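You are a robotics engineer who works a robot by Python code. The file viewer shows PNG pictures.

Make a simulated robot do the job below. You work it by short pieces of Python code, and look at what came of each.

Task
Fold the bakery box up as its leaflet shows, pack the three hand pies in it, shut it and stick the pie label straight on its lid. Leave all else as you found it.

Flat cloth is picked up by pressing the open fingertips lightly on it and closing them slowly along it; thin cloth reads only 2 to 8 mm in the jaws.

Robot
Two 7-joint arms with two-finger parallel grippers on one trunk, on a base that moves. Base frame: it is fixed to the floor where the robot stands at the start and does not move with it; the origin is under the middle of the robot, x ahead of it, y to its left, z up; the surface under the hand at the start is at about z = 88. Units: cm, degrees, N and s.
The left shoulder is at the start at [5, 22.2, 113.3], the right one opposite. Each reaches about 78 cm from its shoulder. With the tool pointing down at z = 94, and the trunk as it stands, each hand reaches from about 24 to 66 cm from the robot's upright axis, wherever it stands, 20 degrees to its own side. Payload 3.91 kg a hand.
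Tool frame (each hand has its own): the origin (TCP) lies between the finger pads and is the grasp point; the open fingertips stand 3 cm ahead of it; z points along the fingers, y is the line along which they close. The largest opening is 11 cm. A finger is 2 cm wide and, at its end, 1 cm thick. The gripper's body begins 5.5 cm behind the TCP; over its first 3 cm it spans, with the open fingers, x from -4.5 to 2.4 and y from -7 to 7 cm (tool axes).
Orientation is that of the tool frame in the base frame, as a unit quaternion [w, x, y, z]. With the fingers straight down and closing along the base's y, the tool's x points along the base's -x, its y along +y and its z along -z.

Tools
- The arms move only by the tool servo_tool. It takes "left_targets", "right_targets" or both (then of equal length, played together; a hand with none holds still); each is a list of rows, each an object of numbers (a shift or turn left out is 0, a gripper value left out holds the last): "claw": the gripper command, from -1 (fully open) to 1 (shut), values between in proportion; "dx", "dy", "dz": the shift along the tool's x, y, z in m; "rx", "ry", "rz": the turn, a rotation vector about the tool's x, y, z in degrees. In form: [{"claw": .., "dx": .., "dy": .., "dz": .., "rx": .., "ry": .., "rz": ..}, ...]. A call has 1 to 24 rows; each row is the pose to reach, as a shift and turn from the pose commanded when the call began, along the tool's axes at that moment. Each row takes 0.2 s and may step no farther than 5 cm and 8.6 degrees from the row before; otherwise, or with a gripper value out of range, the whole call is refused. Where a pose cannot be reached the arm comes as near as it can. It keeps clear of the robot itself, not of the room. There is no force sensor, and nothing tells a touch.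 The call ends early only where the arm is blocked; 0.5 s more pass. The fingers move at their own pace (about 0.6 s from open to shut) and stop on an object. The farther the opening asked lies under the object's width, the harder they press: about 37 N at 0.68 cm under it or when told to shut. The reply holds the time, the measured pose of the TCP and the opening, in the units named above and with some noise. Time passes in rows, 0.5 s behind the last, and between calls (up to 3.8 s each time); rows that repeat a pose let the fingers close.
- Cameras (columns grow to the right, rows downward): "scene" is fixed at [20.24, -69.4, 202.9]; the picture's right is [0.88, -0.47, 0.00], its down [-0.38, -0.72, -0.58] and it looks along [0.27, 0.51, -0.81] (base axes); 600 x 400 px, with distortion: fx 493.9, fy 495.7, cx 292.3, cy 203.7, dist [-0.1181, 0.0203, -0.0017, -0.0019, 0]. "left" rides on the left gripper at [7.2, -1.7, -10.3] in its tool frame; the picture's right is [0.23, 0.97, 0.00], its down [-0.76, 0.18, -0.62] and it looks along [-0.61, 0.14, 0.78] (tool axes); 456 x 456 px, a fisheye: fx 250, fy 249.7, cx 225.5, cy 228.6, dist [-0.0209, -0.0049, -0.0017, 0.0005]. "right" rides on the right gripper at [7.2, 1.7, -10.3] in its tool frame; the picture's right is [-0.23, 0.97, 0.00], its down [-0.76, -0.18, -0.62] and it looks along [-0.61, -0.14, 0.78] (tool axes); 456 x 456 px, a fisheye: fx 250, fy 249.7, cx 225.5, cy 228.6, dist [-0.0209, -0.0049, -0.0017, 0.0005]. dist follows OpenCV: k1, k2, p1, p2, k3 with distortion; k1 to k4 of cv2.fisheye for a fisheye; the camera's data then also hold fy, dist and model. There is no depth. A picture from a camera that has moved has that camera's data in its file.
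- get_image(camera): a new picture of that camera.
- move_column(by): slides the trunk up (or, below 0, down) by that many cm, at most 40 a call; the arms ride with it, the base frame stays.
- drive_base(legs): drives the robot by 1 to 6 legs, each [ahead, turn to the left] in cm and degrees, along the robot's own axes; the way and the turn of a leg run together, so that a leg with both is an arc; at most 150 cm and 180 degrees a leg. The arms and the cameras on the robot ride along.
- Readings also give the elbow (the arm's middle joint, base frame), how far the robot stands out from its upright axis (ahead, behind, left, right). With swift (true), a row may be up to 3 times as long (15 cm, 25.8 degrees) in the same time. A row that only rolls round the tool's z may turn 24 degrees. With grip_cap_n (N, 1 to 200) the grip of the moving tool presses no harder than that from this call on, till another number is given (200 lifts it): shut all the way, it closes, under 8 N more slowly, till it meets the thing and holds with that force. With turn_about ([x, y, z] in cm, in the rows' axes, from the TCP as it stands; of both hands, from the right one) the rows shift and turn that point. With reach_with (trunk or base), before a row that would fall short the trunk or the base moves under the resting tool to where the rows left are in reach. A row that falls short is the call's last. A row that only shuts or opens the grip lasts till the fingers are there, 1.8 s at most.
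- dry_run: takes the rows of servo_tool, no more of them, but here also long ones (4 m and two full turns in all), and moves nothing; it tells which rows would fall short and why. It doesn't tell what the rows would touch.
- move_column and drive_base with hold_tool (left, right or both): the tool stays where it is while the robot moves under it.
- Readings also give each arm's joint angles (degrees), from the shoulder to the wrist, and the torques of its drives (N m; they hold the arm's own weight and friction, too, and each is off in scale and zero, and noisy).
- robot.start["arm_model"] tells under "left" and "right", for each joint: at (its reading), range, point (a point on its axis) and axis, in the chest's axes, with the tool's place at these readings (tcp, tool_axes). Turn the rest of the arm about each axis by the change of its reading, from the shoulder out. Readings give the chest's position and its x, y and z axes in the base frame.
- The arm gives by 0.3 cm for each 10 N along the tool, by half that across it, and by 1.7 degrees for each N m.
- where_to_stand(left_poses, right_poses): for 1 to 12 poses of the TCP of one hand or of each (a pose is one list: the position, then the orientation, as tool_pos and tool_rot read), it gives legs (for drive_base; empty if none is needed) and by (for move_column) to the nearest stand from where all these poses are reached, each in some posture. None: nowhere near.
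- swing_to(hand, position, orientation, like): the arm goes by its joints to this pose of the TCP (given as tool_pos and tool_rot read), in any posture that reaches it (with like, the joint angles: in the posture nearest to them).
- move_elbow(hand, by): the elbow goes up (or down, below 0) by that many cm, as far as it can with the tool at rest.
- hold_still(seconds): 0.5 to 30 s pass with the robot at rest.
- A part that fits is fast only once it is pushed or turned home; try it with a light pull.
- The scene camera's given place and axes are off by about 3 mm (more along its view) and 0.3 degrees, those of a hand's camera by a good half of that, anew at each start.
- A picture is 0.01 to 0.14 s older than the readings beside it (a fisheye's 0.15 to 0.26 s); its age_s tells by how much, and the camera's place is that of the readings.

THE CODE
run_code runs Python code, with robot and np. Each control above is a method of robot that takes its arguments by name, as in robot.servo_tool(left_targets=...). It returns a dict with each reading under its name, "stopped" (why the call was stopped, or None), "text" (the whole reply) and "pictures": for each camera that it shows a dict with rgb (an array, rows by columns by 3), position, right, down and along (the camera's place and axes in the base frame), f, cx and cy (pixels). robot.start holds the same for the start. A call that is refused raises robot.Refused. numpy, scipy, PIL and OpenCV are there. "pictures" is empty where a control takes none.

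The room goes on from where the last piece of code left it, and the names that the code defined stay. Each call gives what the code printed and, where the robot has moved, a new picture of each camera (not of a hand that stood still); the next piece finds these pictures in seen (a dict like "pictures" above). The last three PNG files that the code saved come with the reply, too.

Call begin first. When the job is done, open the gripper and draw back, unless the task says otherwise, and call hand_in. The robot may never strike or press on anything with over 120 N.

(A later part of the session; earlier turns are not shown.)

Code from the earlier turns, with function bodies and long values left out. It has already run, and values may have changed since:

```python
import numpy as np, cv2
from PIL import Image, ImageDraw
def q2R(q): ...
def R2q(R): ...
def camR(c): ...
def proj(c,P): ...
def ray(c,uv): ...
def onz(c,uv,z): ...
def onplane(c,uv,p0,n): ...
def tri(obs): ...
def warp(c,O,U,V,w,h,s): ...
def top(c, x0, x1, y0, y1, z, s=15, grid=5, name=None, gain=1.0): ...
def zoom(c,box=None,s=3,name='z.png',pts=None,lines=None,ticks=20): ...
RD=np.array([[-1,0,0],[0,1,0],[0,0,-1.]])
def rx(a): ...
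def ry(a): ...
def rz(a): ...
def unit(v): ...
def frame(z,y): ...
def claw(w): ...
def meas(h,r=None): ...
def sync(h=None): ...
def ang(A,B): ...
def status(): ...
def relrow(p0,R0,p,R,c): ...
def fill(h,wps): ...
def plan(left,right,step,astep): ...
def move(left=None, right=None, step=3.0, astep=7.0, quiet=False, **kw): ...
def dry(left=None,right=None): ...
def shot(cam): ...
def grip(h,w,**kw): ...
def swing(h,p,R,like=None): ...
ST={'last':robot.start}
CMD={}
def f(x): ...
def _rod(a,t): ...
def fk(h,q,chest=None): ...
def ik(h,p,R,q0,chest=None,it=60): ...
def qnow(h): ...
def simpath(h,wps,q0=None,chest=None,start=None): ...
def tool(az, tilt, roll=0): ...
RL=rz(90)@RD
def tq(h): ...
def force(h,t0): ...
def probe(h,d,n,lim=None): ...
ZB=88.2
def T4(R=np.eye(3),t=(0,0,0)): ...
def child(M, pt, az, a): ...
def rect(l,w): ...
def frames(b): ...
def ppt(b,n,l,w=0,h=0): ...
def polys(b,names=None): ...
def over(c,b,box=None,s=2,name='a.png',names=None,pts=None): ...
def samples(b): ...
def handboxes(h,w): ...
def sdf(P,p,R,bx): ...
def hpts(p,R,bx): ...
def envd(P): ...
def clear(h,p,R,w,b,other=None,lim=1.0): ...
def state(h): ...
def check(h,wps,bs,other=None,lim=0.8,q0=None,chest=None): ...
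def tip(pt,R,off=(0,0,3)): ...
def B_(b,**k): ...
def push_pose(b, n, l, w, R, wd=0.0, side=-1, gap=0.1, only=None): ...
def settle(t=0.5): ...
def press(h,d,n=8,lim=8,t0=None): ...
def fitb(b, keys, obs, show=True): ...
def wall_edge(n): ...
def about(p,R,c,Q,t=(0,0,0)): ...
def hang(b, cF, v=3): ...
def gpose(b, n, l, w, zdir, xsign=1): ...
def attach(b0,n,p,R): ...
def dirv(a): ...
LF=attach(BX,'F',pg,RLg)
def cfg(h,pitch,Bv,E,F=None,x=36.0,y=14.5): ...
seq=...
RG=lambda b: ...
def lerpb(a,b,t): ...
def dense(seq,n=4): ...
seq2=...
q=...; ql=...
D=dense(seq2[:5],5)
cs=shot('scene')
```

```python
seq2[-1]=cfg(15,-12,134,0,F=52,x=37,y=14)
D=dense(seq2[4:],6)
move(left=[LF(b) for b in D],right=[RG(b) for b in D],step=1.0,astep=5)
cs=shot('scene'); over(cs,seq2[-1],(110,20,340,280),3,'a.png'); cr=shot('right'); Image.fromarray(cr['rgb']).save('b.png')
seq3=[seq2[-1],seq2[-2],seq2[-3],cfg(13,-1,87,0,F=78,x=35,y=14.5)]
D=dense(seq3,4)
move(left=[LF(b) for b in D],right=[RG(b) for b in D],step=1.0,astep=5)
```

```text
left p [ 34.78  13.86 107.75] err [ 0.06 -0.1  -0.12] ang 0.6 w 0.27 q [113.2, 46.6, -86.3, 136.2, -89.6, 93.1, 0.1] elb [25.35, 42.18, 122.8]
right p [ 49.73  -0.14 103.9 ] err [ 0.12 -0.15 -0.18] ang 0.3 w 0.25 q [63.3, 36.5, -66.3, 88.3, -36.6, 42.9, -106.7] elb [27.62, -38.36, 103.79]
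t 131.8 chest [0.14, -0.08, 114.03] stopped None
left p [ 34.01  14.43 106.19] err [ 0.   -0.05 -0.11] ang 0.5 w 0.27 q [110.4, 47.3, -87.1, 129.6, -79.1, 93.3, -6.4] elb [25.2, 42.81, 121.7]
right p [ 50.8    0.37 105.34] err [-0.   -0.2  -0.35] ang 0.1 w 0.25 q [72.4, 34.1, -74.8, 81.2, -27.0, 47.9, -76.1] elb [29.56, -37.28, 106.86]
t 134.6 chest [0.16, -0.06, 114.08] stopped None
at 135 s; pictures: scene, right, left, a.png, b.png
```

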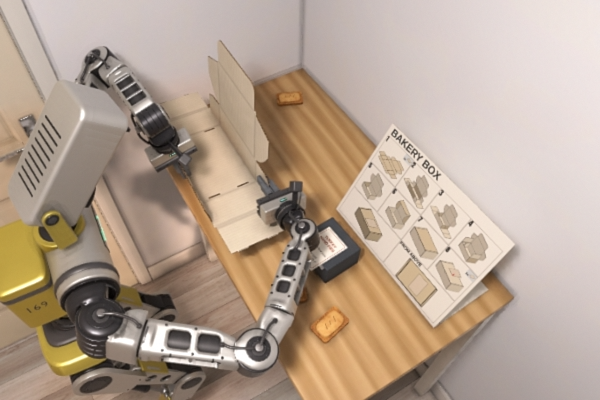

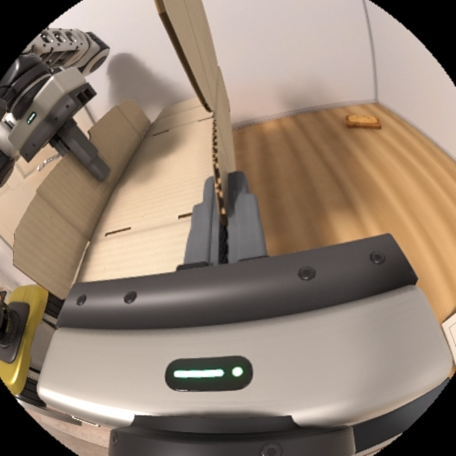

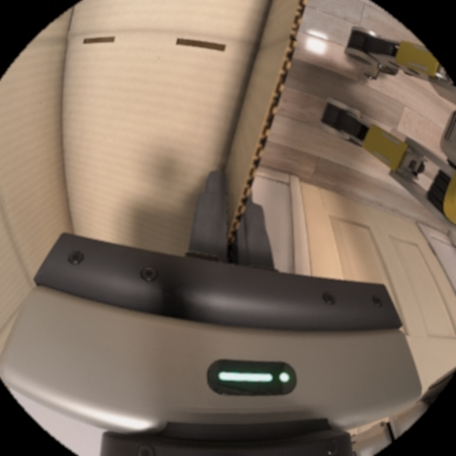

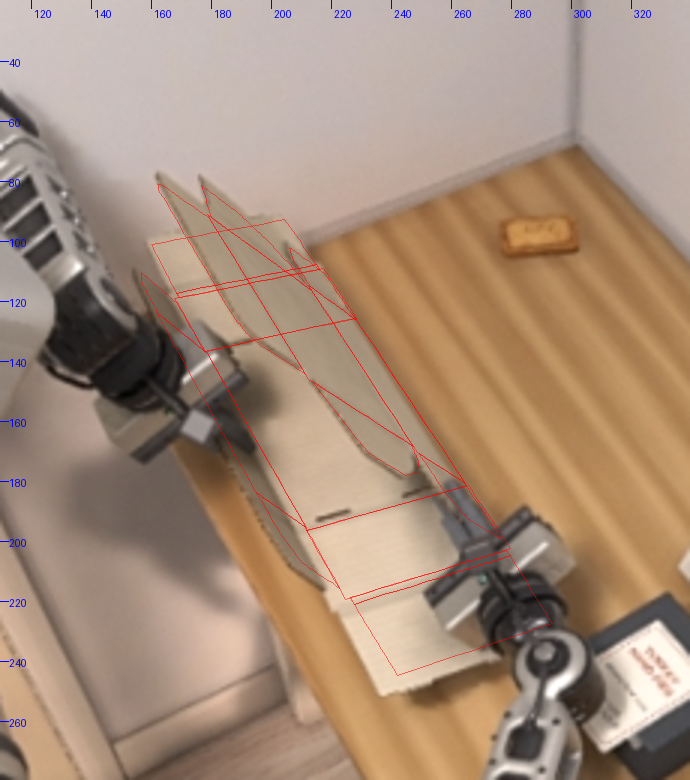

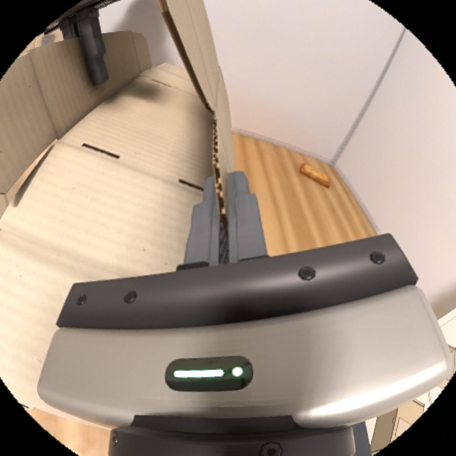

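```python
kk=dict(x=36,y=15.5)
seq4=[seq3[-1]]+[cfg(13,-1,85,E,F=F,**kk) for E,F in [(15,74),(30,70),(45,66),(58,62)]]
ql=qnow('left'); q=qnow('right')
for b in seq4[1:]:
    ql=check('left',[LF(b)+(0.3,)],b,other=RG(b)+(0.3,),q0=ql,lim=2); q=check('right',[RG(b)+(0.3,)],b,other=LF(b)+(0.3,),q0=q,lim=1.5)
```

```text
0 [ 34.7  15.5 106.2]  [111  50 -87 132 -83  93  -7] el [ 25  44 122] {'f+:F': 0.1, 'f-:F': 0.1}
0 [ 50.5   1.7 105.8]  [ 77  39 -83  97 -33  22 -62] el [ 29 -40 109] {'f+:EBR': 0.1, 'f-:EBR': 0.2, 'bump:IR': 1.2}
0 [ 34.3  15.5 106.1]  [111  50 -88 135 -86  92  -4] el [ 24  44 122] {'f+:F': 0.1, 'f-:F': 0.1}
0 [ 49.1   2.3 106. ]  [  99   39 -111  111  -34  -11  -47] el [ 29 -40 117] {'f+:EBR': 0.1, 'f-:EBR': 0.1, 'bump:IR': 1.4}
0 [ 34.   15.5 106. ]  [112  51 -88 139 -90  92  -1] el [ 24  44 122] {'f+:F': 0.1, 'f-:F': 0.1}
0 [ 47.9   3.2 106.1]  [ 115   28 -127  121  -14  -39  -49] el [ 30 -35 124] {'f+:EBR': 0.1, 'f-:EBR': 0.1}
0 [ 33.6  15.5 105.8]  [112  51 -88 142 -94  92   2] el [ 24  44 122] {'f+:F': 0.1, 'f-:F': 0.1}
0 [ 47.    4.2 106.2]  [ 118   17 -126  124    3  -59  -52] el [ 31 -30 127] {'f+:EBR': 0.1, 'f-:EBR': 0.2, 'body:EFR': -0.1, 'bump:EFR': -0.3, 'wrist:EFR': -0.6}
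at 135 s; pictures: none, as the robot has not moved
```

```python
seq4=[seq3[-1],cfg(12,-1,87,12,F=82,x=32,y=15.5),cfg(6,-1,87,16,F=84,x=31,y=16),cfg(1.0,-1,87,18,F=85,x=31,y=16)]
ql=qnow('left'); q=qnow('right')
for b in seq4[1:]:
    ql=check('left',[LF(b)+(0.3,)],b,other=RG(b)+(0.3,),q0=ql,lim=2); q=check('right',[RG(b)+(0.3,)],b,other=LF(b)+(0.3,),q0=q,lim=2.5)
dry(left=[LF(b) for b in seq4[1:]],right=[RG(b) for b in seq4[1:]])
```

```text
0 [ 31.4  15.5 105.4]  [110  50 -87 133 -75  94  -5] el [ 24  44 121] {'f+:F': 0.1, 'f-:F': 0.1}
0 [ 46.6   1.7 104.8]  [ 74  43 -83 105 -34  20 -65] el [ 28 -41 108] {'f+:EBR': 0.1, 'f-:EBR': 0.2, 'bump:IR': 1.2}
0 [30.5 16.  99.4]  [103  52 -93 138 -84  89  -4] el [ 24  44 118] {'f+:F': 0.1, 'f-:F': 0.1}
0 [45.2  2.3 98.8]  [ 65  43 -84 107 -37  12 -71] el [ 26 -41 105] {'f+:EBR': 0.1, 'f-:EBR': 0.1, 'body:disp': 2.2, 'bump:IR': 1.2}
0 [30.6 16.  94.4]  [ 96  52 -98 138 -94  85  -3] el [ 25  44 116] {'f+:F': 0.1, 'f-:F': 0.1}
0 [45.   2.3 93.8]  [ 55  41 -80 104 -39  11 -78] el [ 25 -40 101] {'f+:EBR': 0.2, 'f-:EBR': 0.1, 'bump:IR': 1.2, 'bump:table': 2.0, 'wrist:pie0': 2.0}
every row is in reach
at 135 s; pictures: scene
```

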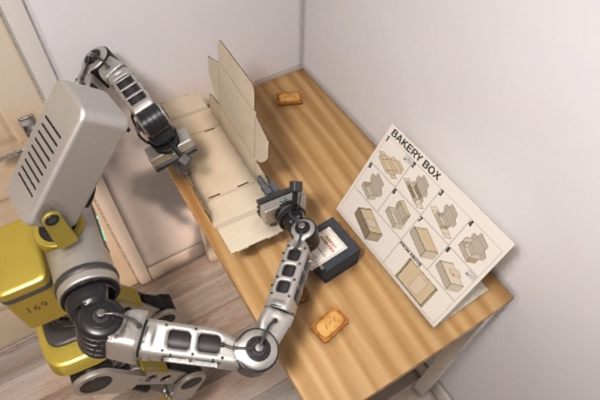

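```python
D=dense(seq4,5)
move(left=[LF(b) for b in D],right=[RG(b) for b in D],step=1.0,astep=5)
move(right=[(None,None,1.5),(None,None,3.0),(None,None,4.0)],quiet=True)
p,R=CMD['right']
move(right=[(p-3*R[:,2]+[0,0,0.7],),(p-6*R[:,2]+[-0.5,0,2.5],),(p-8*R[:,2]+[-1,0,9],)],step=1.2,quiet=True)
BX=cfg(0.05,0,87,8,F=85,x=31,y=16)
move(left=[LF(BX)],step=0.4,quiet=True)
move(right=[([42,-9,107],tool(78,62))])
cr=shot('right'); over(cr,BX,(0,0,456,280),2,'a.png')
```

```text
left p [30.49 15.96 94.33] err [-0.15 -0.03 -0.06] ang 0.2 w 0.27 q [95.6, 52.0, -98.0, 137.5, -94.3, 84.6, -3.3] elb [24.87, 44.79, 115.6]
right p [44.93  2.18 93.64] err [-0.08 -0.14 -0.17] ang 0.4 w 0.25 q [53.6, 40.3, -78.2, 102.7, -39.1, 13.0, -77.9] elb [24.23, -39.85, 100.35]
t 139.0 chest [0.01, 0.08, 114.17] stopped None
left p [30.5  15.86 93.38] err [-0.05 -0.13 -0.05] ang 0.2 w 0.27 q [94.4, 51.8, -98.9, 137.9, -97.2, 84.0, -2.2] elb [24.82, 44.44, 115.1]
right p [ 42.05  -9.32 106.83] err [ 0.05 -0.32 -0.17] ang 0.3 w 4.04 q [97.7, 63.1, -95.8, 117.4, -48.2, 35.8, -44.4] elb [19.89, -47.97, 116.0]
t 145.6 chest [-0.03, -0.06, 113.99] stopped None
at 146 s; pictures: scene, right, left, a.png
```

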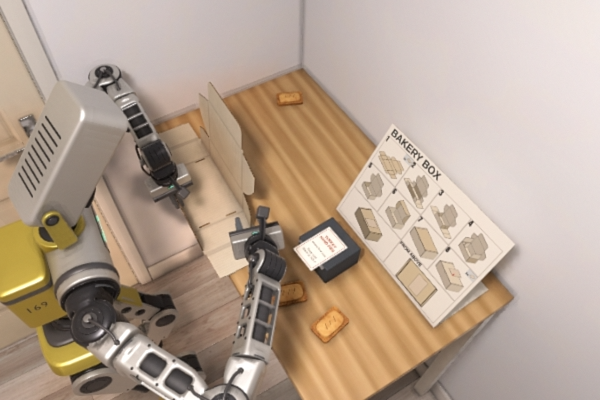

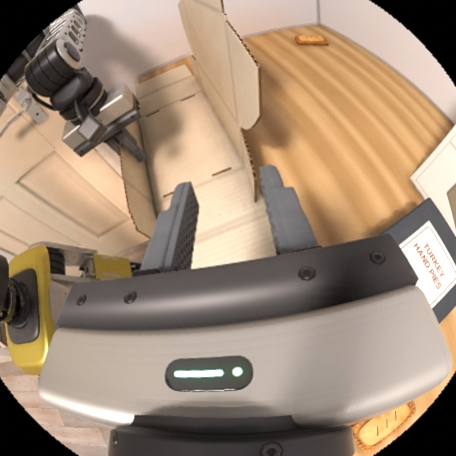

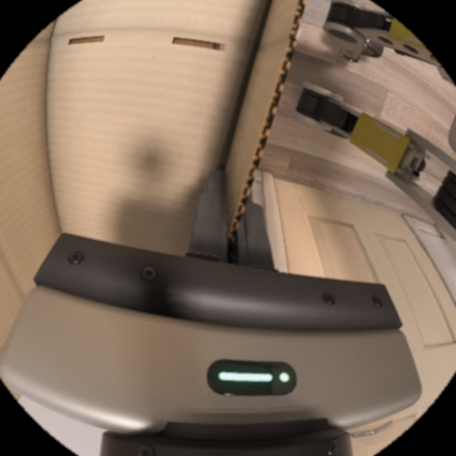

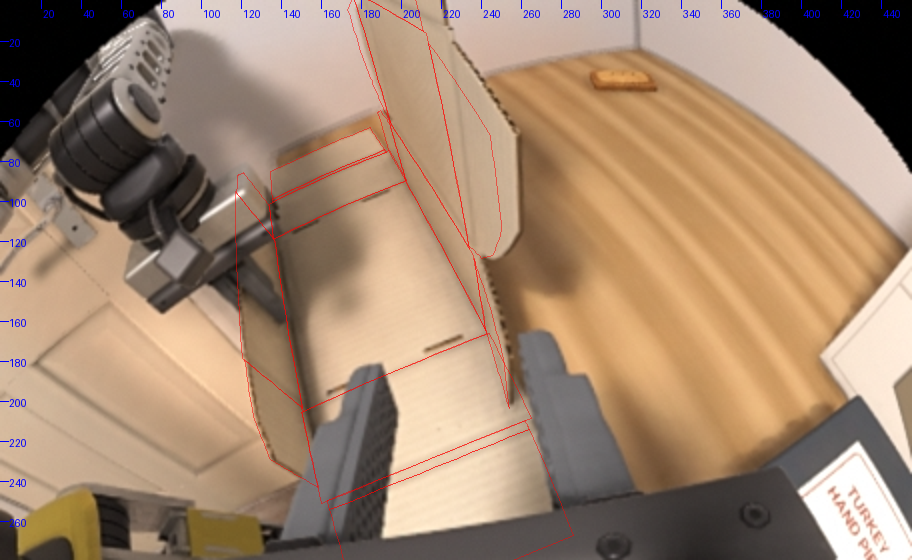

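```python
move(left=[(None,None,1.5),(None,None,3.0),(None,None,4.5)],quiet=True)
move(left=[(CMD['left'][0]+[-0.5,0,9],),([33,14,108],RL)],step=1.5,quiet=True)
def drive(legs):
    r=robot.drive_base(legs=legs); ST['last']=r; print(r['stopped'],r['robot x, y, heading']); settle(0.5); sync(); status()
drive([[-6,0]])
BX=B_(BX,B=84,F=80,dz=0,pitch=0)
cr=shot('right'); cl=shot('left')
over(cr,BX,(0,0,456,280),2,'a.png'); over(cl,BX,(0,0,456,280),2,'b.png')
```

```text
None [-5.96, 0.02, -0.3]
left p [ 26.96  14.03 107.86] err [0. 0. 0.] ang 0.0 w 4.47 q [110.6, 44.8, -85.7, 122.3, -67.3, 97.5, -10.4] elb [20.1, 41.63, 122.39]
right p [ 36.1   -9.26 106.58] err [0. 0. 0.] ang 0.0 w 4.04 q [97.3, 63.1, -95.8, 117.4, -48.2, 35.5, -44.8] elb [14.24, -47.97, 115.71]
t 151.2 chest [-5.9, 0.05, 114.14] stopped None
at 151 s; pictures: scene, right, left, a.png, b.png
```

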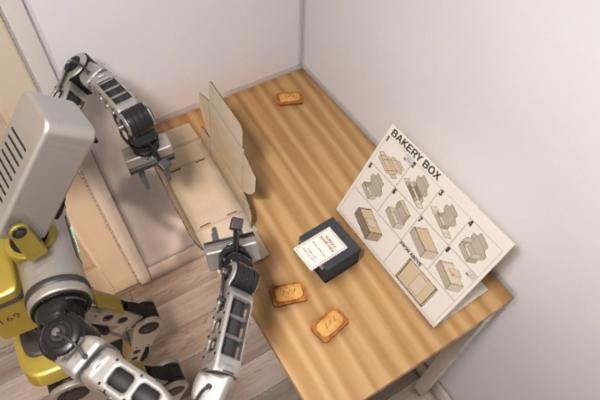

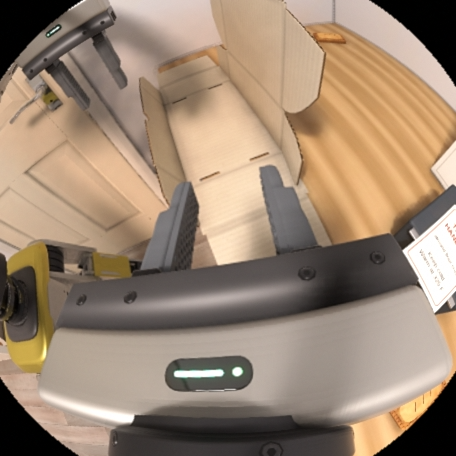

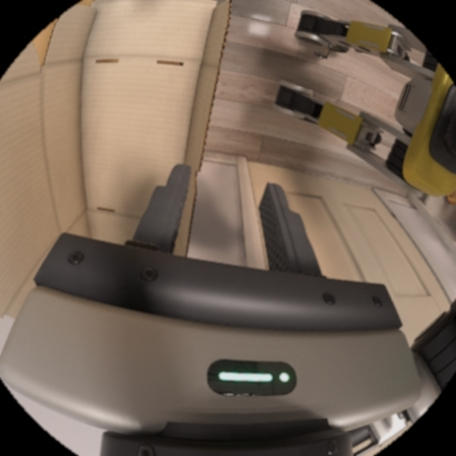

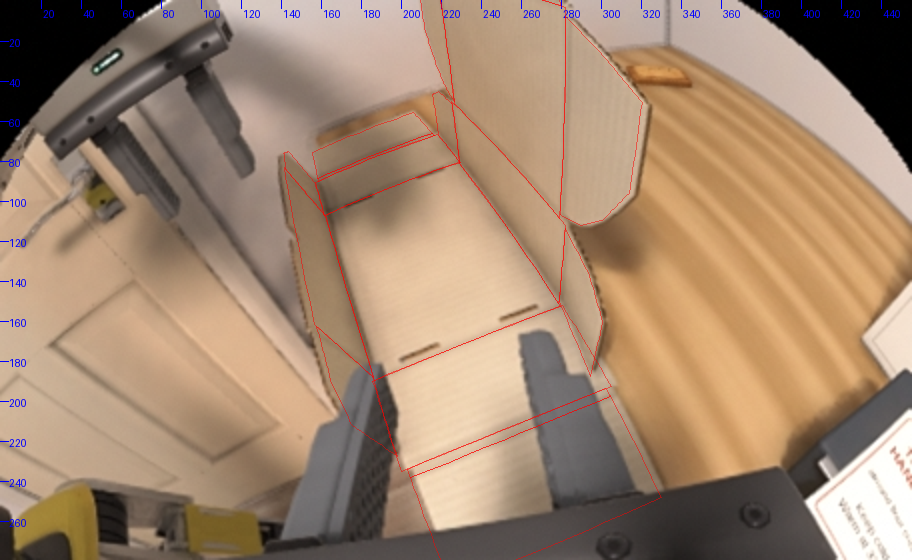

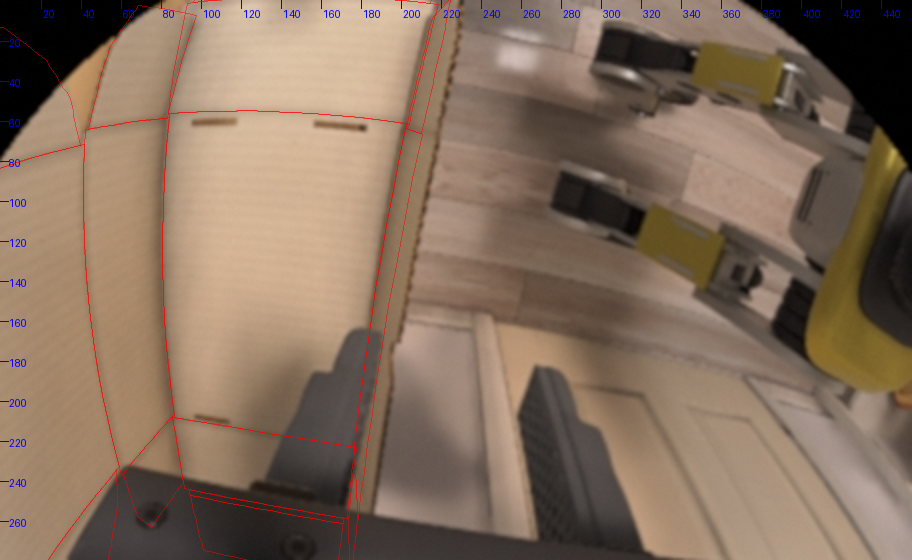

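```python
def slots(c,uvs):
    P=[(-4.05,-11.1),(4.05,-11.1),(-4.05,11.1),(4.05,11.1)]
    return [(c,uv,'floor',p) for uv,p in zip(uvs,P) if uv is not None]
obs=slots(cr,[(209,175.5),(258.5,155),(179,99.5),(215,86)])+slots(cl,[(169.5,62.2),(106.5,60),None,(105,208)])
obs+=[(cr,(150,140),*wall_edge('F')),(cr,(141,95),*wall_edge('F')),(cl,(212,100),*wall_edge('F')),(cl,(192,215),*wall_edge('F'))]
BX=fitb(BX,['x','y','yaw','F'],obs)
BX=B_(BX,B=83.5,EBR=6)
def bw(u,v,z=0): return ppt(BX,'floor',u,v,z)
RLb=lambda: rz(BX['yaw'])@RL
hp=bw(1.3,1); hp[2]=91.0
print(clear('left',hp,RLb(),0,B_(BX,F=136),lim=2))
Rr=tool(45,40)
As=[70,85,100,112,124,134]
W=[([30,0,106],Rr,0.0),(push_pose(B_(BX,F=62),'F',9,6,Rr),)]+[(push_pose(B_(BX,F=a),'F',6.0,6,Rr),) for a in As]
check('right',W,[BX,BX]+[B_(BX,F=a) for a in As],other=(hp,RLb(),0))
check('left',[([hp[0],hp[1],106],RLb(),0),(hp,)],BX)
```

```text
{'x': 38.79, 'y': 19.24, 'yaw': 1.31, 'F': 72.81} res [ 0.   0.7 -0.1  1.5  0.1  1.7  0.   1.  -0.6  0.8 -0.6  0.8 -0.5  0.5
 -1.9 -0.8  0.4  1.1]
{'f+:floor': -0.2, 'f+:table': -0.1, 'f+:F': 1.8, 'f-:floor': -0.2, 'f-:table': -0.1, 'body:B': 1.7, 'body:L': 1.6}
0 [ 30.   0. 106.]  [ 128   31 -111  133 -105   47   69] el [ 20 -36 130] {}
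1 [24.4 11.6 97.7]  [ 115    0 -109  126 -126   58   99] el [ 26 -20 126] {}
2 [26.5 11.6 95.6]  [ 112    0 -113  123 -130   55   98] el [ 27 -20 125] {'f+:F': 0.2, 'f-:F': 0.8}
3 [28.1 11.7 96.4]  [ 113    1 -113  121 -127   52   95] el [ 27 -21 125] {'f+:F': 0.2, 'f-:F': 0.8}
4 [29.8 11.7 96.6]  [ 114    2 -114  118 -126   50   91] el [ 27 -21 125] {'f+:F': 0.2}
5 [31.3 11.7 96.4]  [ 113    3 -115  115 -125   48   89] el [ 27 -22 125] {'f+:F': 0.2, 'f-:F': 0.8}
6 [32.7 11.8 95.9]  [ 112    3 -116  113 -125   46   87] el [ 27 -22 125] {'f+:F': 0.2, 'f-:F': 0.7}
7 [33.7 11.8 95.3]  [ 111    3 -117  111 -125   44   86] el [ 27 -22 124] {'f+:F': 0.1, 'f-:F': 0.6}
0 [ 40.1  20.3 106. ]  [105  44 -90  95 -78  99 -36] el [ 21  41 120] {}
1 [40.1 20.3 91. ]  [ 90  45 -98  99 -91  82 -35] el [ 21  42 114] {'f+:floor': -0.2, 'f+:table': -0.1, 'f-:floor': -0.2, 'f-:table': -0.1}
at 151 s; pictures: none, as the robot has not moved
```

```python
move(left=[([hp[0]-1,hp[1],106],RLb(),0),([hp[0],hp[1],100],),([hp[0],hp[1],91.7],)],step=2,quiet=True)
press('left',[0,0,-0.3],5,lim=13)
move(right=W[:2],quiet=True)
move(right=W[2:],step=0.7)
move(right=W[2:-1][::-1],step=1.2,quiet=True)
cr=shot('right'); over(cr,B_(BX,F=86),(0,0,456,280),2,'a.png')
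```

```text
press left [40.07 20.27 90.5 ] [40.22 20.2  91.28] [-4.5  0.8 16. ]
left p [40.26 20.26 91.28] err [ 0.19 -0.01  0.78] ang 0.6 w 0.03 q [90.7, 45.0, -98.4, 98.0, -90.9, 81.9, -35.4] elb [21.61, 41.84, 114.05]
right p [33.6  11.76 95.53] err [-0.07 -0.03  0.27] ang 0.2 w 0.01 q [110.4, 3.1, -116.1, 110.6, -124.8, 45.3, 84.2] elb [27.27, -22.18, 123.72]
t 164.4 chest [-6.12, -0.07, 114.2] stopped None
at 166 s; pictures: scene, right, left, a.png
```

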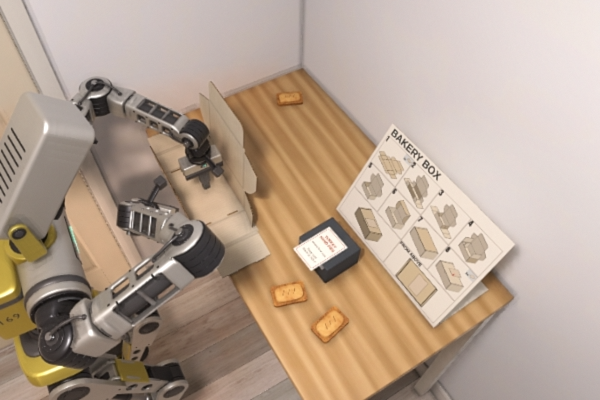

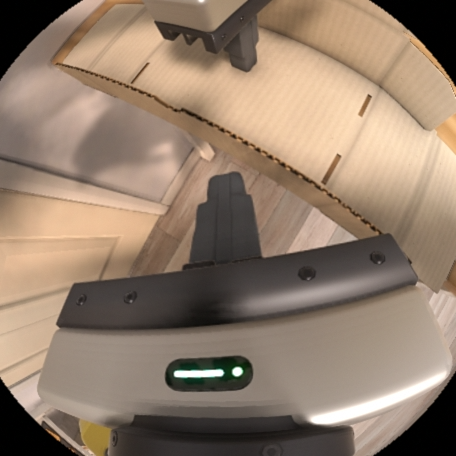

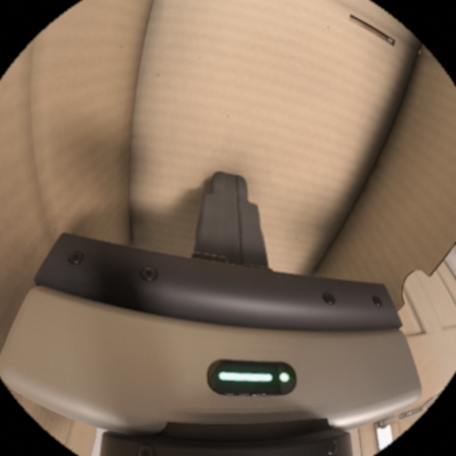

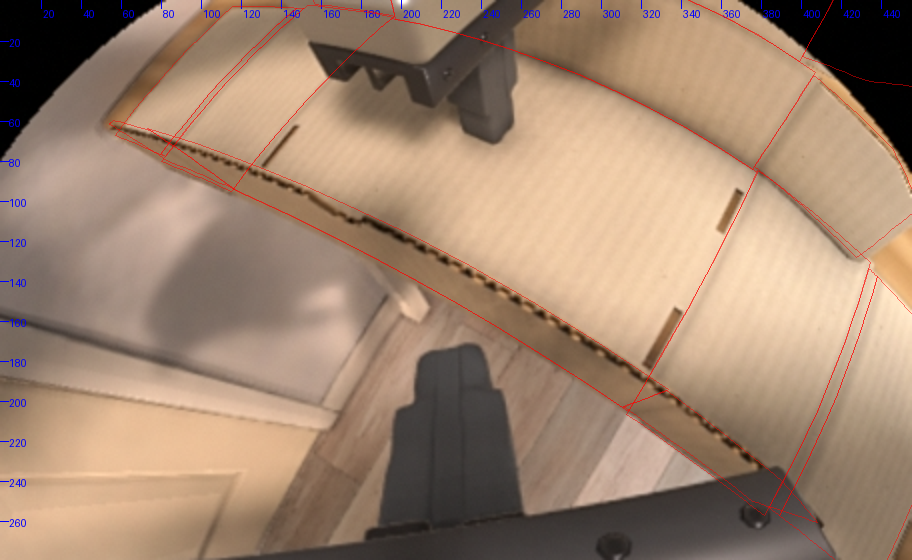

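```python
BX=B_(BX,F=84.5)
RH=rz(BX['yaw'])@RD
hp=bw(0.5,4); hp[2]=91.0; hold=(hp,RH,10.0)
check('left',[(CMD['left'][0]*[1,1,0]+[0,0,101],),([38,hp[1],102],rz(45)@RD),([hp[0],hp[1],102],RH,10.0),(hp,)],BX,lim=1.5)
def ear_path(b,n,Es,Rs,l=5.0,h=2.0):
    s={'EFR':-1,'EFL':1,'EBL':-1,'EBR':1}[n]; W=[];Bs=[]
    for i,E in enumerate(Es):
        bb=B_(b,**{n:E}); R=Rs[i] if isinstance(Rs,list) else Rs
        p=push_pose(bb,n,l,s*h,R,gap=0.15)
        low=min((p+R@np.array([a,c,3.]))[2] for a in (-1,1) for c in (-1,1)); p[2]+=ZB+h-0.8-low
        W.append((p,R,0.0)); Bs.append(bb)
    return W,Bs
W1,B1=ear_path(BX,'EFR',[-15,10,30,50,70,90,105,120,135],tool(80,30))
q=check('right',[([26,2,104],tool(70,35))]+W1,[BX,BX]+B1[1:],other=hold,lim=1.0)
Rs=[tool(90,45),tool(90,45),tool(88,45),tool(85,42),tool(78,40),tool(70,38),tool(62,36),tool(55,35),tool(50,35)]
W2,B2=ear_path(B_(BX,EFR=88),'EBR',[-15,10,30,50,70,90,105,120,135],Rs)
q=check('right',[([46,-6,106],Rs[0])]+W2,[BX,BX]+B2[1:],other=hold,lim=1.0,q0=q)
```

```text
0 [ 40.1  20.3 101. ]  [101  45 -93  98 -82  93 -36] el [ 21  42 118] {}
1 [ 38.   23.3 102. ]  [101  52 -91 103 -82  96 -84] el [ 19  44 118] {}
2 [ 39.2  23.3 102. ]  [  99   50  -90  100  -83   96 -129] el [ 19  44 117] {}
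3 [39.2 23.3 91. ]  [  88   51  -95  101  -92   84 -129] el [ 19  44 113] {'f+:floor': -0.2, 'f+:table': -0.1, 'f-:floor': -0.2, 'f-:table': -0.1}
0 [ 26.   2. 104.]  [ 132   27 -118  131  -84   31   33] el [ 20 -34 132] {}
1 [28.7  1.6 92.5]  [ 116   21 -128  122  -93   25   19] el [ 25 -31 126] {'f+:EFR': 0.8}
2 [30.6  1.  92.5]  [ 115   22 -128  118  -86   26   10] el [ 25 -32 125] {'f+:EFR': 0.1}
3 [32.3  1.1 92.5]  [ 114   22 -127  115  -81   27    3] el [ 25 -32 124] {'f+:EFR': 0.2, 'f-:EFR': 0.9}
4 [34.   1.9 92.5]  [ 111   21 -125  110  -77   29   -1] el [ 26 -32 123] {'f+:EFR': 0.3, 'f-:EFR': 0.7}
5 [35.3  3.4 92.5]  [ 109   19 -123  105  -75   31   -4] el [ 26 -30 123] {'f+:EFR': 0.2, 'f-:EFR': 0.4}
6 [36.   5.1 92.5]  [ 108   16 -122  102  -74   32   -4] el [ 27 -29 122] {'f+:EFR': 0.4, 'f-:EFR': 0.3}
7 [36.2  6.2 92.5]  [ 108   14 -121  100  -73   32   -4] el [ 27 -28 122] {'f+:EFR': 0.6, 'f-:EFR': 0.2}
8 [36.   7.5 92.5]  [ 108   12 -121   99  -73   32   -2] el [ 27 -27 122] {'f+:EFR': 0.8, 'f-:EFR': 0.3}
9 [35.5  8.8 92.5]  [ 108    9 -121   98  -74   31    0] el [ 27 -25 122] {'f+:EFR': 1.0, 'f-:EFR': 0.2}
0 [ 46.  -6. 106.]  [101  36 -97  80 -46  61 -55] el [ 24 -38 119] {}
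1 [49.4  1.4 92.2]  [ 85  19 -99  62 -49  52 -64] el [ 28 -30 111] {'bump:disp': 0.9, 'wrist:disp': 0.8, 'cam:DR': 0.3}
2 [47.4  0.7 92.2]  [  86   23 -100   71  -50   48  -61] el [ 27 -32 112] {'f-:EBR': -0.2, 'bump:disp': 0.4, 'wrist:disp': 0.7, 'cam:DR': 0.3}
3 [45.7  0.8 92.2]  [  88   26 -103   78  -52   43  -56] el [ 27 -34 113] {'f-:EBR': 0.2, 'bump:disp': 0.9, 'wrist:disp': 0.7, 'cam:DR': 0.3}
4 [43.9  1.6 92.3]  [  92   26 -108   85  -57   38  -44] el [ 27 -34 115] {'f+:EBR': 0.9, 'f-:EBR': 0.3, 'cam:DR': 0.7}
5 [42.3  3.  92.3]  [ 100   23 -117   92  -64   29  -25] el [ 27 -32 118] {'f+:EBR': 0.8, 'f-:EBR': 0.3}
6 [41.3  4.9 92.4]  [ 109   15 -128   96  -71   19   -1] el [ 27 -28 122] {'f+:EBR': 0.6, 'f-:EBR': 0.2}
7 [41.   6.5 92.4]  [ 118    3 -138   97  -75   11   22] el [ 26 -23 127] {'f+:EBR': 0.4, 'f-:EBR': 0.2}
8 [41.   8.1 92.4]  [ 125   -8 -145   96  -75    5   39] el [ 24 -17 129] {'f+:EBR': 0.3, 'f-:EBR': 0.2, 'f-:EFR': 0.6, 'body:EFR': 0.1}
9 [41.5  9.4 92.4]  [ 126  -14 -147   94  -81    5   54] el [ 23 -14 130] {'f+:EBR': 0.2, 'f-:EBR': 0.2, 'f-:EFR': 0.5, 'body:EFR': -0.1, 'bump:EFR': 0.7}
at 166 s; pictures: none, as the robot has not moved
```

```python
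hp=bw(0.5,3); hp[2]=91.0; hold=(hp,RH,10.0)
Rs=[tool(90,46),tool(90,46),tool(88,46),tool(85,45),tool(80,43),tool(75,41),tool(70,40),tool(66,39),tool(64,39)]
W2,B2=ear_path(BX,'EBR',[-14,10,30,50,70,90,105,120,135],Rs,l=5.2,h=2.3)
p0=W2[0][0]
A2=[([28,4,102],),([34,-6,107],tool(75,45)),([46,-4.5,104],Rs[0]),(p0+[0.3,-3.0,7],),(p0+[0.3,-1.5,3],)]
q=check('right',A2+W2,[BX]*6+B2[1:],other=hold,lim=1.0)
move(right=A2[:2],quiet=True)
move(left=[(CMD['left'][0]*[1,1,0]+[0,0,101],),([38,hp[1],102],rz(45)@RD),([hp[0],hp[1],102],RH,10.0),([hp[0],hp[1],91.8],)],quiet=True)
press('left',[0,0,-0.3],5,lim=13)
move(right=A2[2:4])
```

```text
0 [ 28.   4. 102.]  [ 123   19 -112  133 -118   50   85] el [ 23 -30 129] {}
1 [ 34.  -6. 107.]  [ 121   51 -113  121  -61   38  -16] el [ 17 -44 124] {}
2 [ 46.   -4.5 104. ]  [ 101   34 -101   80  -43   57  -57] el [ 24 -37 119] {}
3 [49.7 -1.9 99.5]  [  94   24 -100   66  -43   57  -64] el [ 27 -33 116] {}
4 [49.7 -0.4 95.5]  [  90   22 -101   64  -43   53  -66] el [ 27 -32 114] {}
5 [49.4  1.1 92.5]  [  87   19 -102   63  -44   51  -67] el [ 28 -30 112] {'bump:disp': 0.5, 'wrist:disp': 0.8, 'cam:DR': 0.3}
6 [47.4  0.5 92.5]  [  88   24 -103   71  -45   47  -64] el [ 27 -32 113] {'f-:EBR': -0.2, 'bump:disp': 0.0, 'wrist:disp': 0.8, 'cam:DR': 0.7}
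7 [45.6  0.6 92.5]  [  90   26 -106   79  -48   42  -58] el [ 26 -34 113] {'f-:EBR': 0.2, 'bump:disp': 0.9, 'wrist:disp': 0.8, 'cam:DR': 0.7}
8 [43.8  1.4 92.5]  [  93   27 -110   86  -51   35  -49] el [ 26 -34 115] {'f+:EBR': 0.9, 'f-:EBR': 0.3, 'cam:DR': 0.9}
9 [42.2  2.8 92.6]  [ 100   24 -118   92  -56   26  -35] el [ 27 -33 118] {'f+:EBR': 0.7, 'f-:EBR': 0.2}
10 [41.3  4.8 92.6]  [ 107   17 -126   95  -60   19  -19] el [ 27 -30 121] {'f+:EBR': 0.4, 'f-:EBR': 0.2}
11 [41.   6.4 92.6]  [ 113   10 -134   96  -61   12   -6] el [ 27 -26 124] {'f+:EBR': 0.3, 'f-:EBR': 0.2}
12 [41.2  7.9 92.7]  [ 117    2 -138   95  -59    8    3] el [ 26 -22 126] {'f+:EBR': 0.1, 'f-:EBR': 0.2}
13 [41.6  9.  92.7]  [ 118   -1 -140   93  -58    6    6] el [ 26 -20 127] {'f+:EBR': 0.2, 'f-:EBR': 0.4}
press left [39.23 22.25 90.6 ] [39.32 22.16 91.29] [-4.6  3.2 14.1]
left p [39.33 22.16 91.29] err [ 0.1  -0.09  0.69] ang 0.0 w 10.04 q [87.9, 49.2, -94.6, 100.6, -92.4, 84.2, -127.1] elb [20.22, 43.47, 113.18]
right p [49.76 -1.86 99.62] err [0.02 0.02 0.12] ang 0.5 w 0.01 q [92.9, 25.0, -98.6, 66.7, -44.4, 56.9, -62.8] elb [26.82, -33.08, 115.53]
t 177.2 chest [-6.04, 0.04, 114.15] stopped None
at 177 s; pictures: scene, right, left
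```

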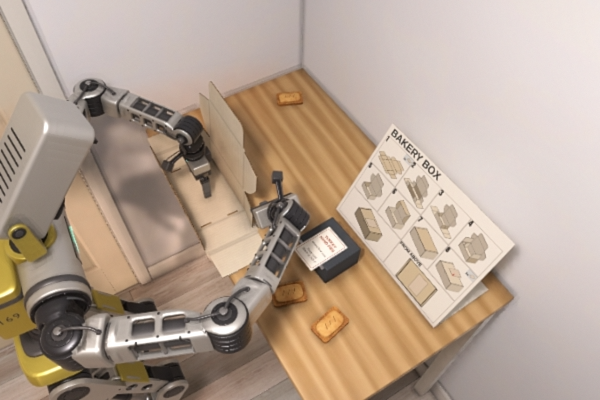

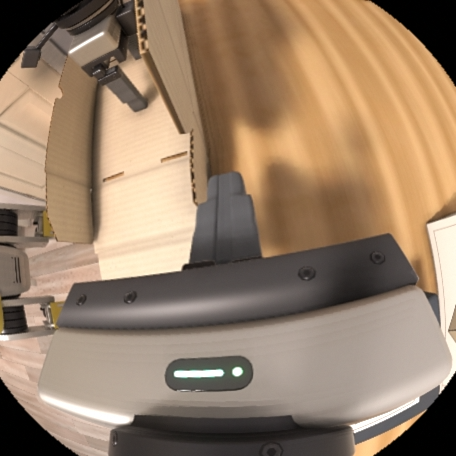

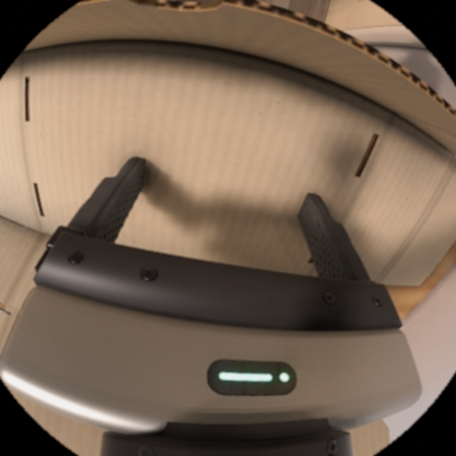

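```python
up=[1.6,1.6,1.2,0.4,0,0,0,0,0]
W2u=[(w[0]+[0,0.3*(u>1),u],w[1],0.0) for w,u in zip(W2,up)]
move(right=[A2[4]]+W2u[:5],step=0.7,astep=3)
cr=shot('right'); over(cr,B2[4],(0,0,456,280),2,'a.png')
```

```text
left p [39.15 22.34 91.33] err [-0.08  0.09  0.73] ang 0.4 w 10.02 q [87.9, 49.4, -95.1, 100.6, -92.3, 83.7, -127.7] elb [20.19, 43.6, 113.43]
right p [42.92  1.77 93.17] err [ 0.7  -1.07  0.59] ang 1.5 w 0.01 q [99.1, 25.8, -116.7, 92.0, -58.2, 27.0, -33.7] elb [26.55, -33.66, 117.8]
t 183.0 chest [-6.11, -0.08, 114.43] stopped None
at 183 s; pictures: scene, right, a.png
```

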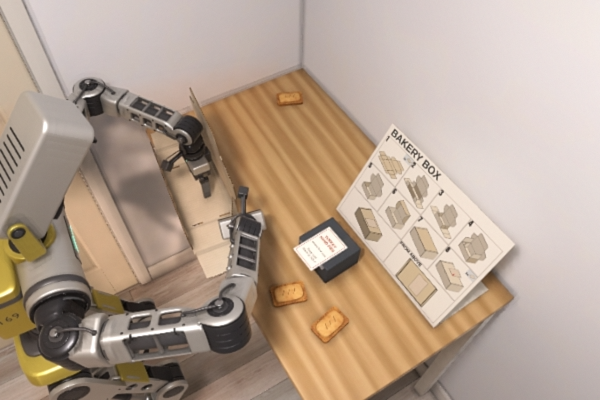

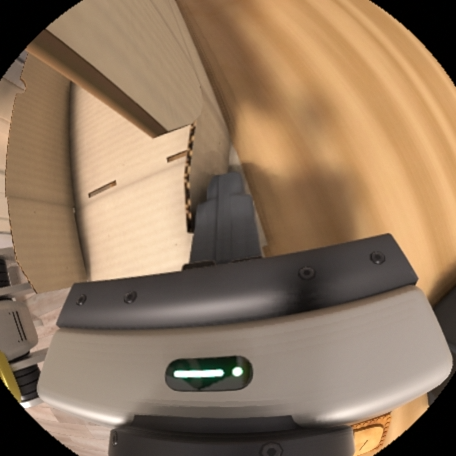

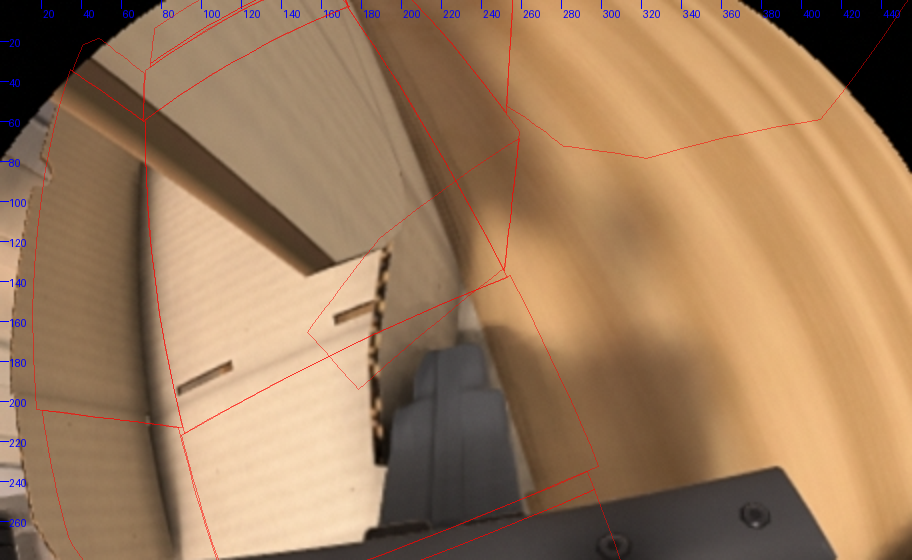

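```python
print(tq('right'))
cj=cr; csj=shot('scene')
move(right=[(W2u[3][0]+[0,-0.5,0.7],W2u[3][1]),W2u[2],W2u[1],W2u[0]],step=0.7,astep=3)
print(tq('right'))
cr=shot('right'); over(cr,BX,(0,0,456,280),2,'a.png')
zoom(csj,(150,80,300,290),4,'b.png')
```

```text
[ 9.36 -8.45  6.32  5.14  1.14 -0.11 -0.03]
left p [39.18 22.3  91.32] err [-0.05  0.05  0.72] ang 0.4 w 10.02 q [88.0, 49.2, -95.2, 100.6, -92.5, 83.7, -127.4] elb [20.27, 43.29, 113.29]
right p [49.43  1.38 94.34] err [-0.01 -0.04  0.24] ang 0.5 w 0.01 q [87.1, 20.0, -99.6, 63.9, -46.5, 51.3, -64.1] elb [27.5, -30.7, 112.89]
t 186.1 chest [-5.97, -0.03, 114.42] stopped None
[ 1.465e+01  4.500e-01  5.800e+00  1.100e-01  4.500e-01 -4.200e-01
 -1.000e-02]
at 186 s; pictures: scene, right, a.png, b.png
```

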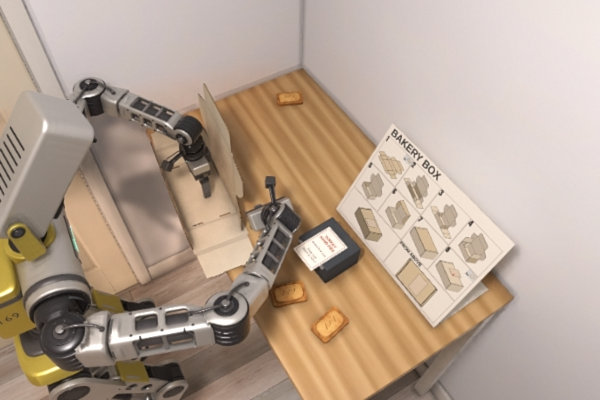

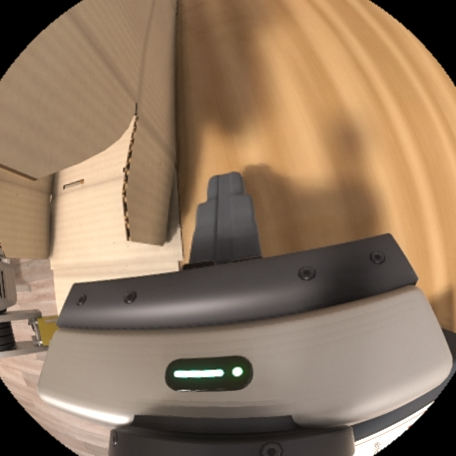

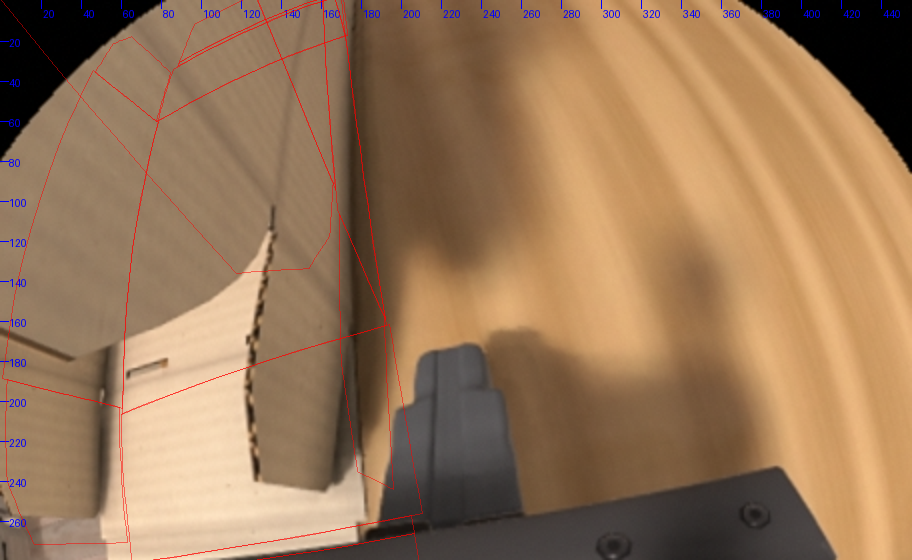

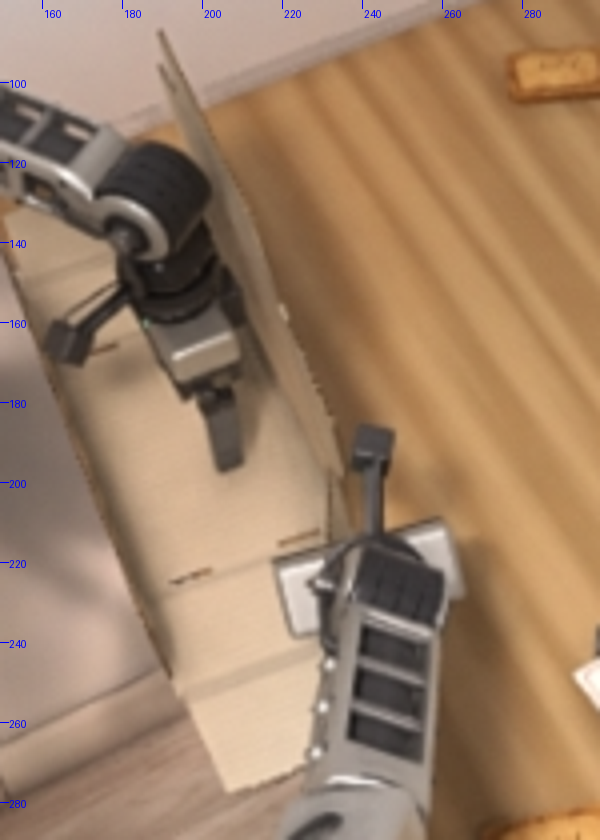

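```python
move(right=[(p0+[0.3,-3.0,7],),([47,-8,105],tool(90,55)),([40,-9,104],tool(85,66))],step=2)
cr=shot('right'); cl=shot('left')
zoom(cr,(80,0,380,280),3.4,'a.png')
```

```text
left p [39.26 22.28 91.3 ] err [0.03 0.03 0.7 ] ang 0.3 w 10.02 q [87.6, 49.2, -94.4, 100.5, -92.7, 84.1, -127.3] elb [20.0, 43.82, 113.3]
right p [ 40.07  -8.93 104.23] err [0.07 0.07 0.23] ang 0.4 w 0.01 q [86.3, 56.0, -89.9, 102.4, -35.9, 42.7, -66.0] elb [17.12, -45.96, 112.87]
t 189.1 chest [-6.08, 0.01, 114.24] stopped None
at 189 s; pictures: scene, right, a.png
```

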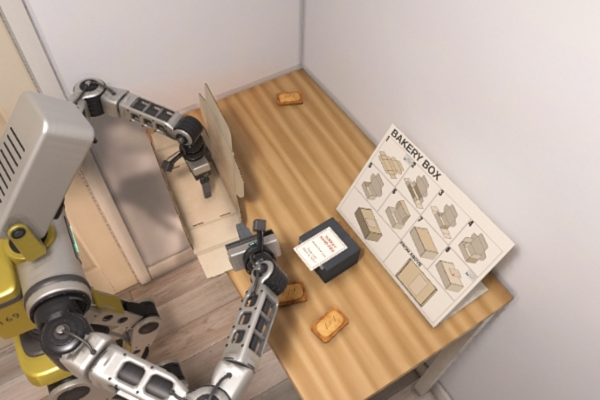

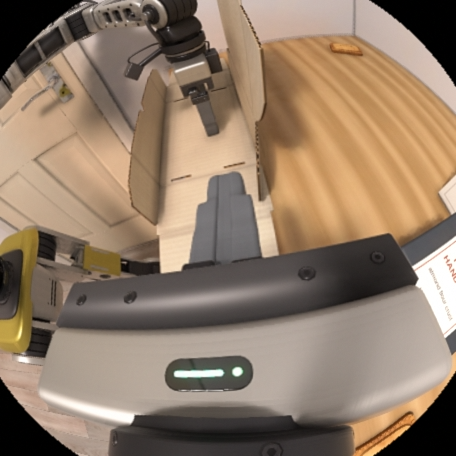

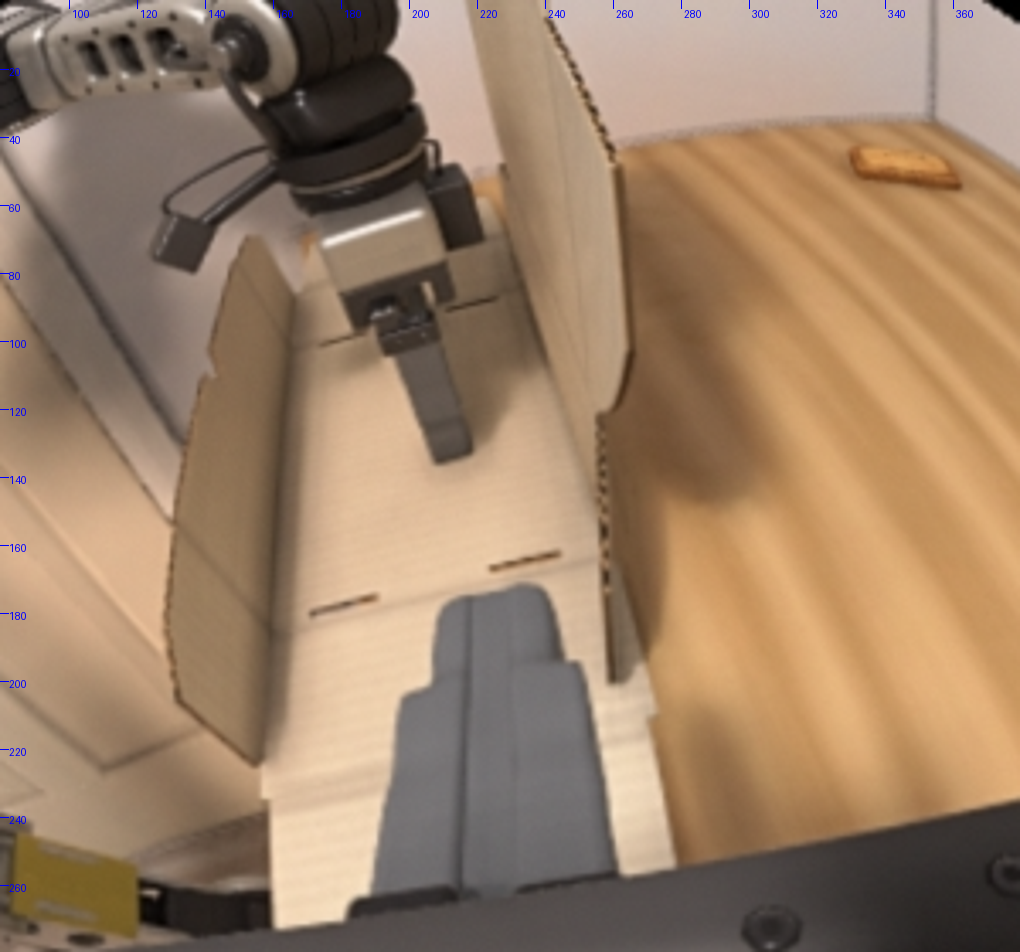

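```python
obs=slots(cr,[(181,177.5),(234,164.5),(180.5,99.5),(218,88.7)])
obs+=[(cr,(131,145),*wall_edge('F')),(cr,(138,115),*wall_edge('F')),(cr,(256.5,121),'B',(7.85,-11.3)),(cr,(261.5,48),'DR',(6.8,11.9)),(cr,(265.5,102),'DR',(6.8,6.7)),(cr,(259.5,200),'EBR',(7.15,0.3)),(cr,(257.5,172),'EBR',(7.15,6.1)),(cr,(155,224.5),'EFR',(7.15,-0.3)),(cr,(132,205),'EFR',(7.15,-6.1))]
b3=fitb(B_(BX,yaw=-5),['x','y','yaw','F','B','L','EBR','EFR'],obs)
over(cr,b3,(80,0,380,280),3,'a.png'); over(shot('scene'),b3,(140,70,300,290),4,'b.png')
```

```text
{'x': 37.87, 'y': 20.28, 'yaw': -4.08, 'F': 83.91, 'B': 84.83, 'L': 1.58, 'EBR': 9.86, 'EFR': 0.18} res [-0.6  0.7 -0.6  1.1  1.3  1.2  1.1  2.1  0.4  0.3 -0.4 -2.5 -0.2 -2.
 -0.3 -2.3 -0.8  2.3  0.7  0.4  1.1  1.  -1.  -0.7]
at 189 s; pictures: a.png, b.png
```

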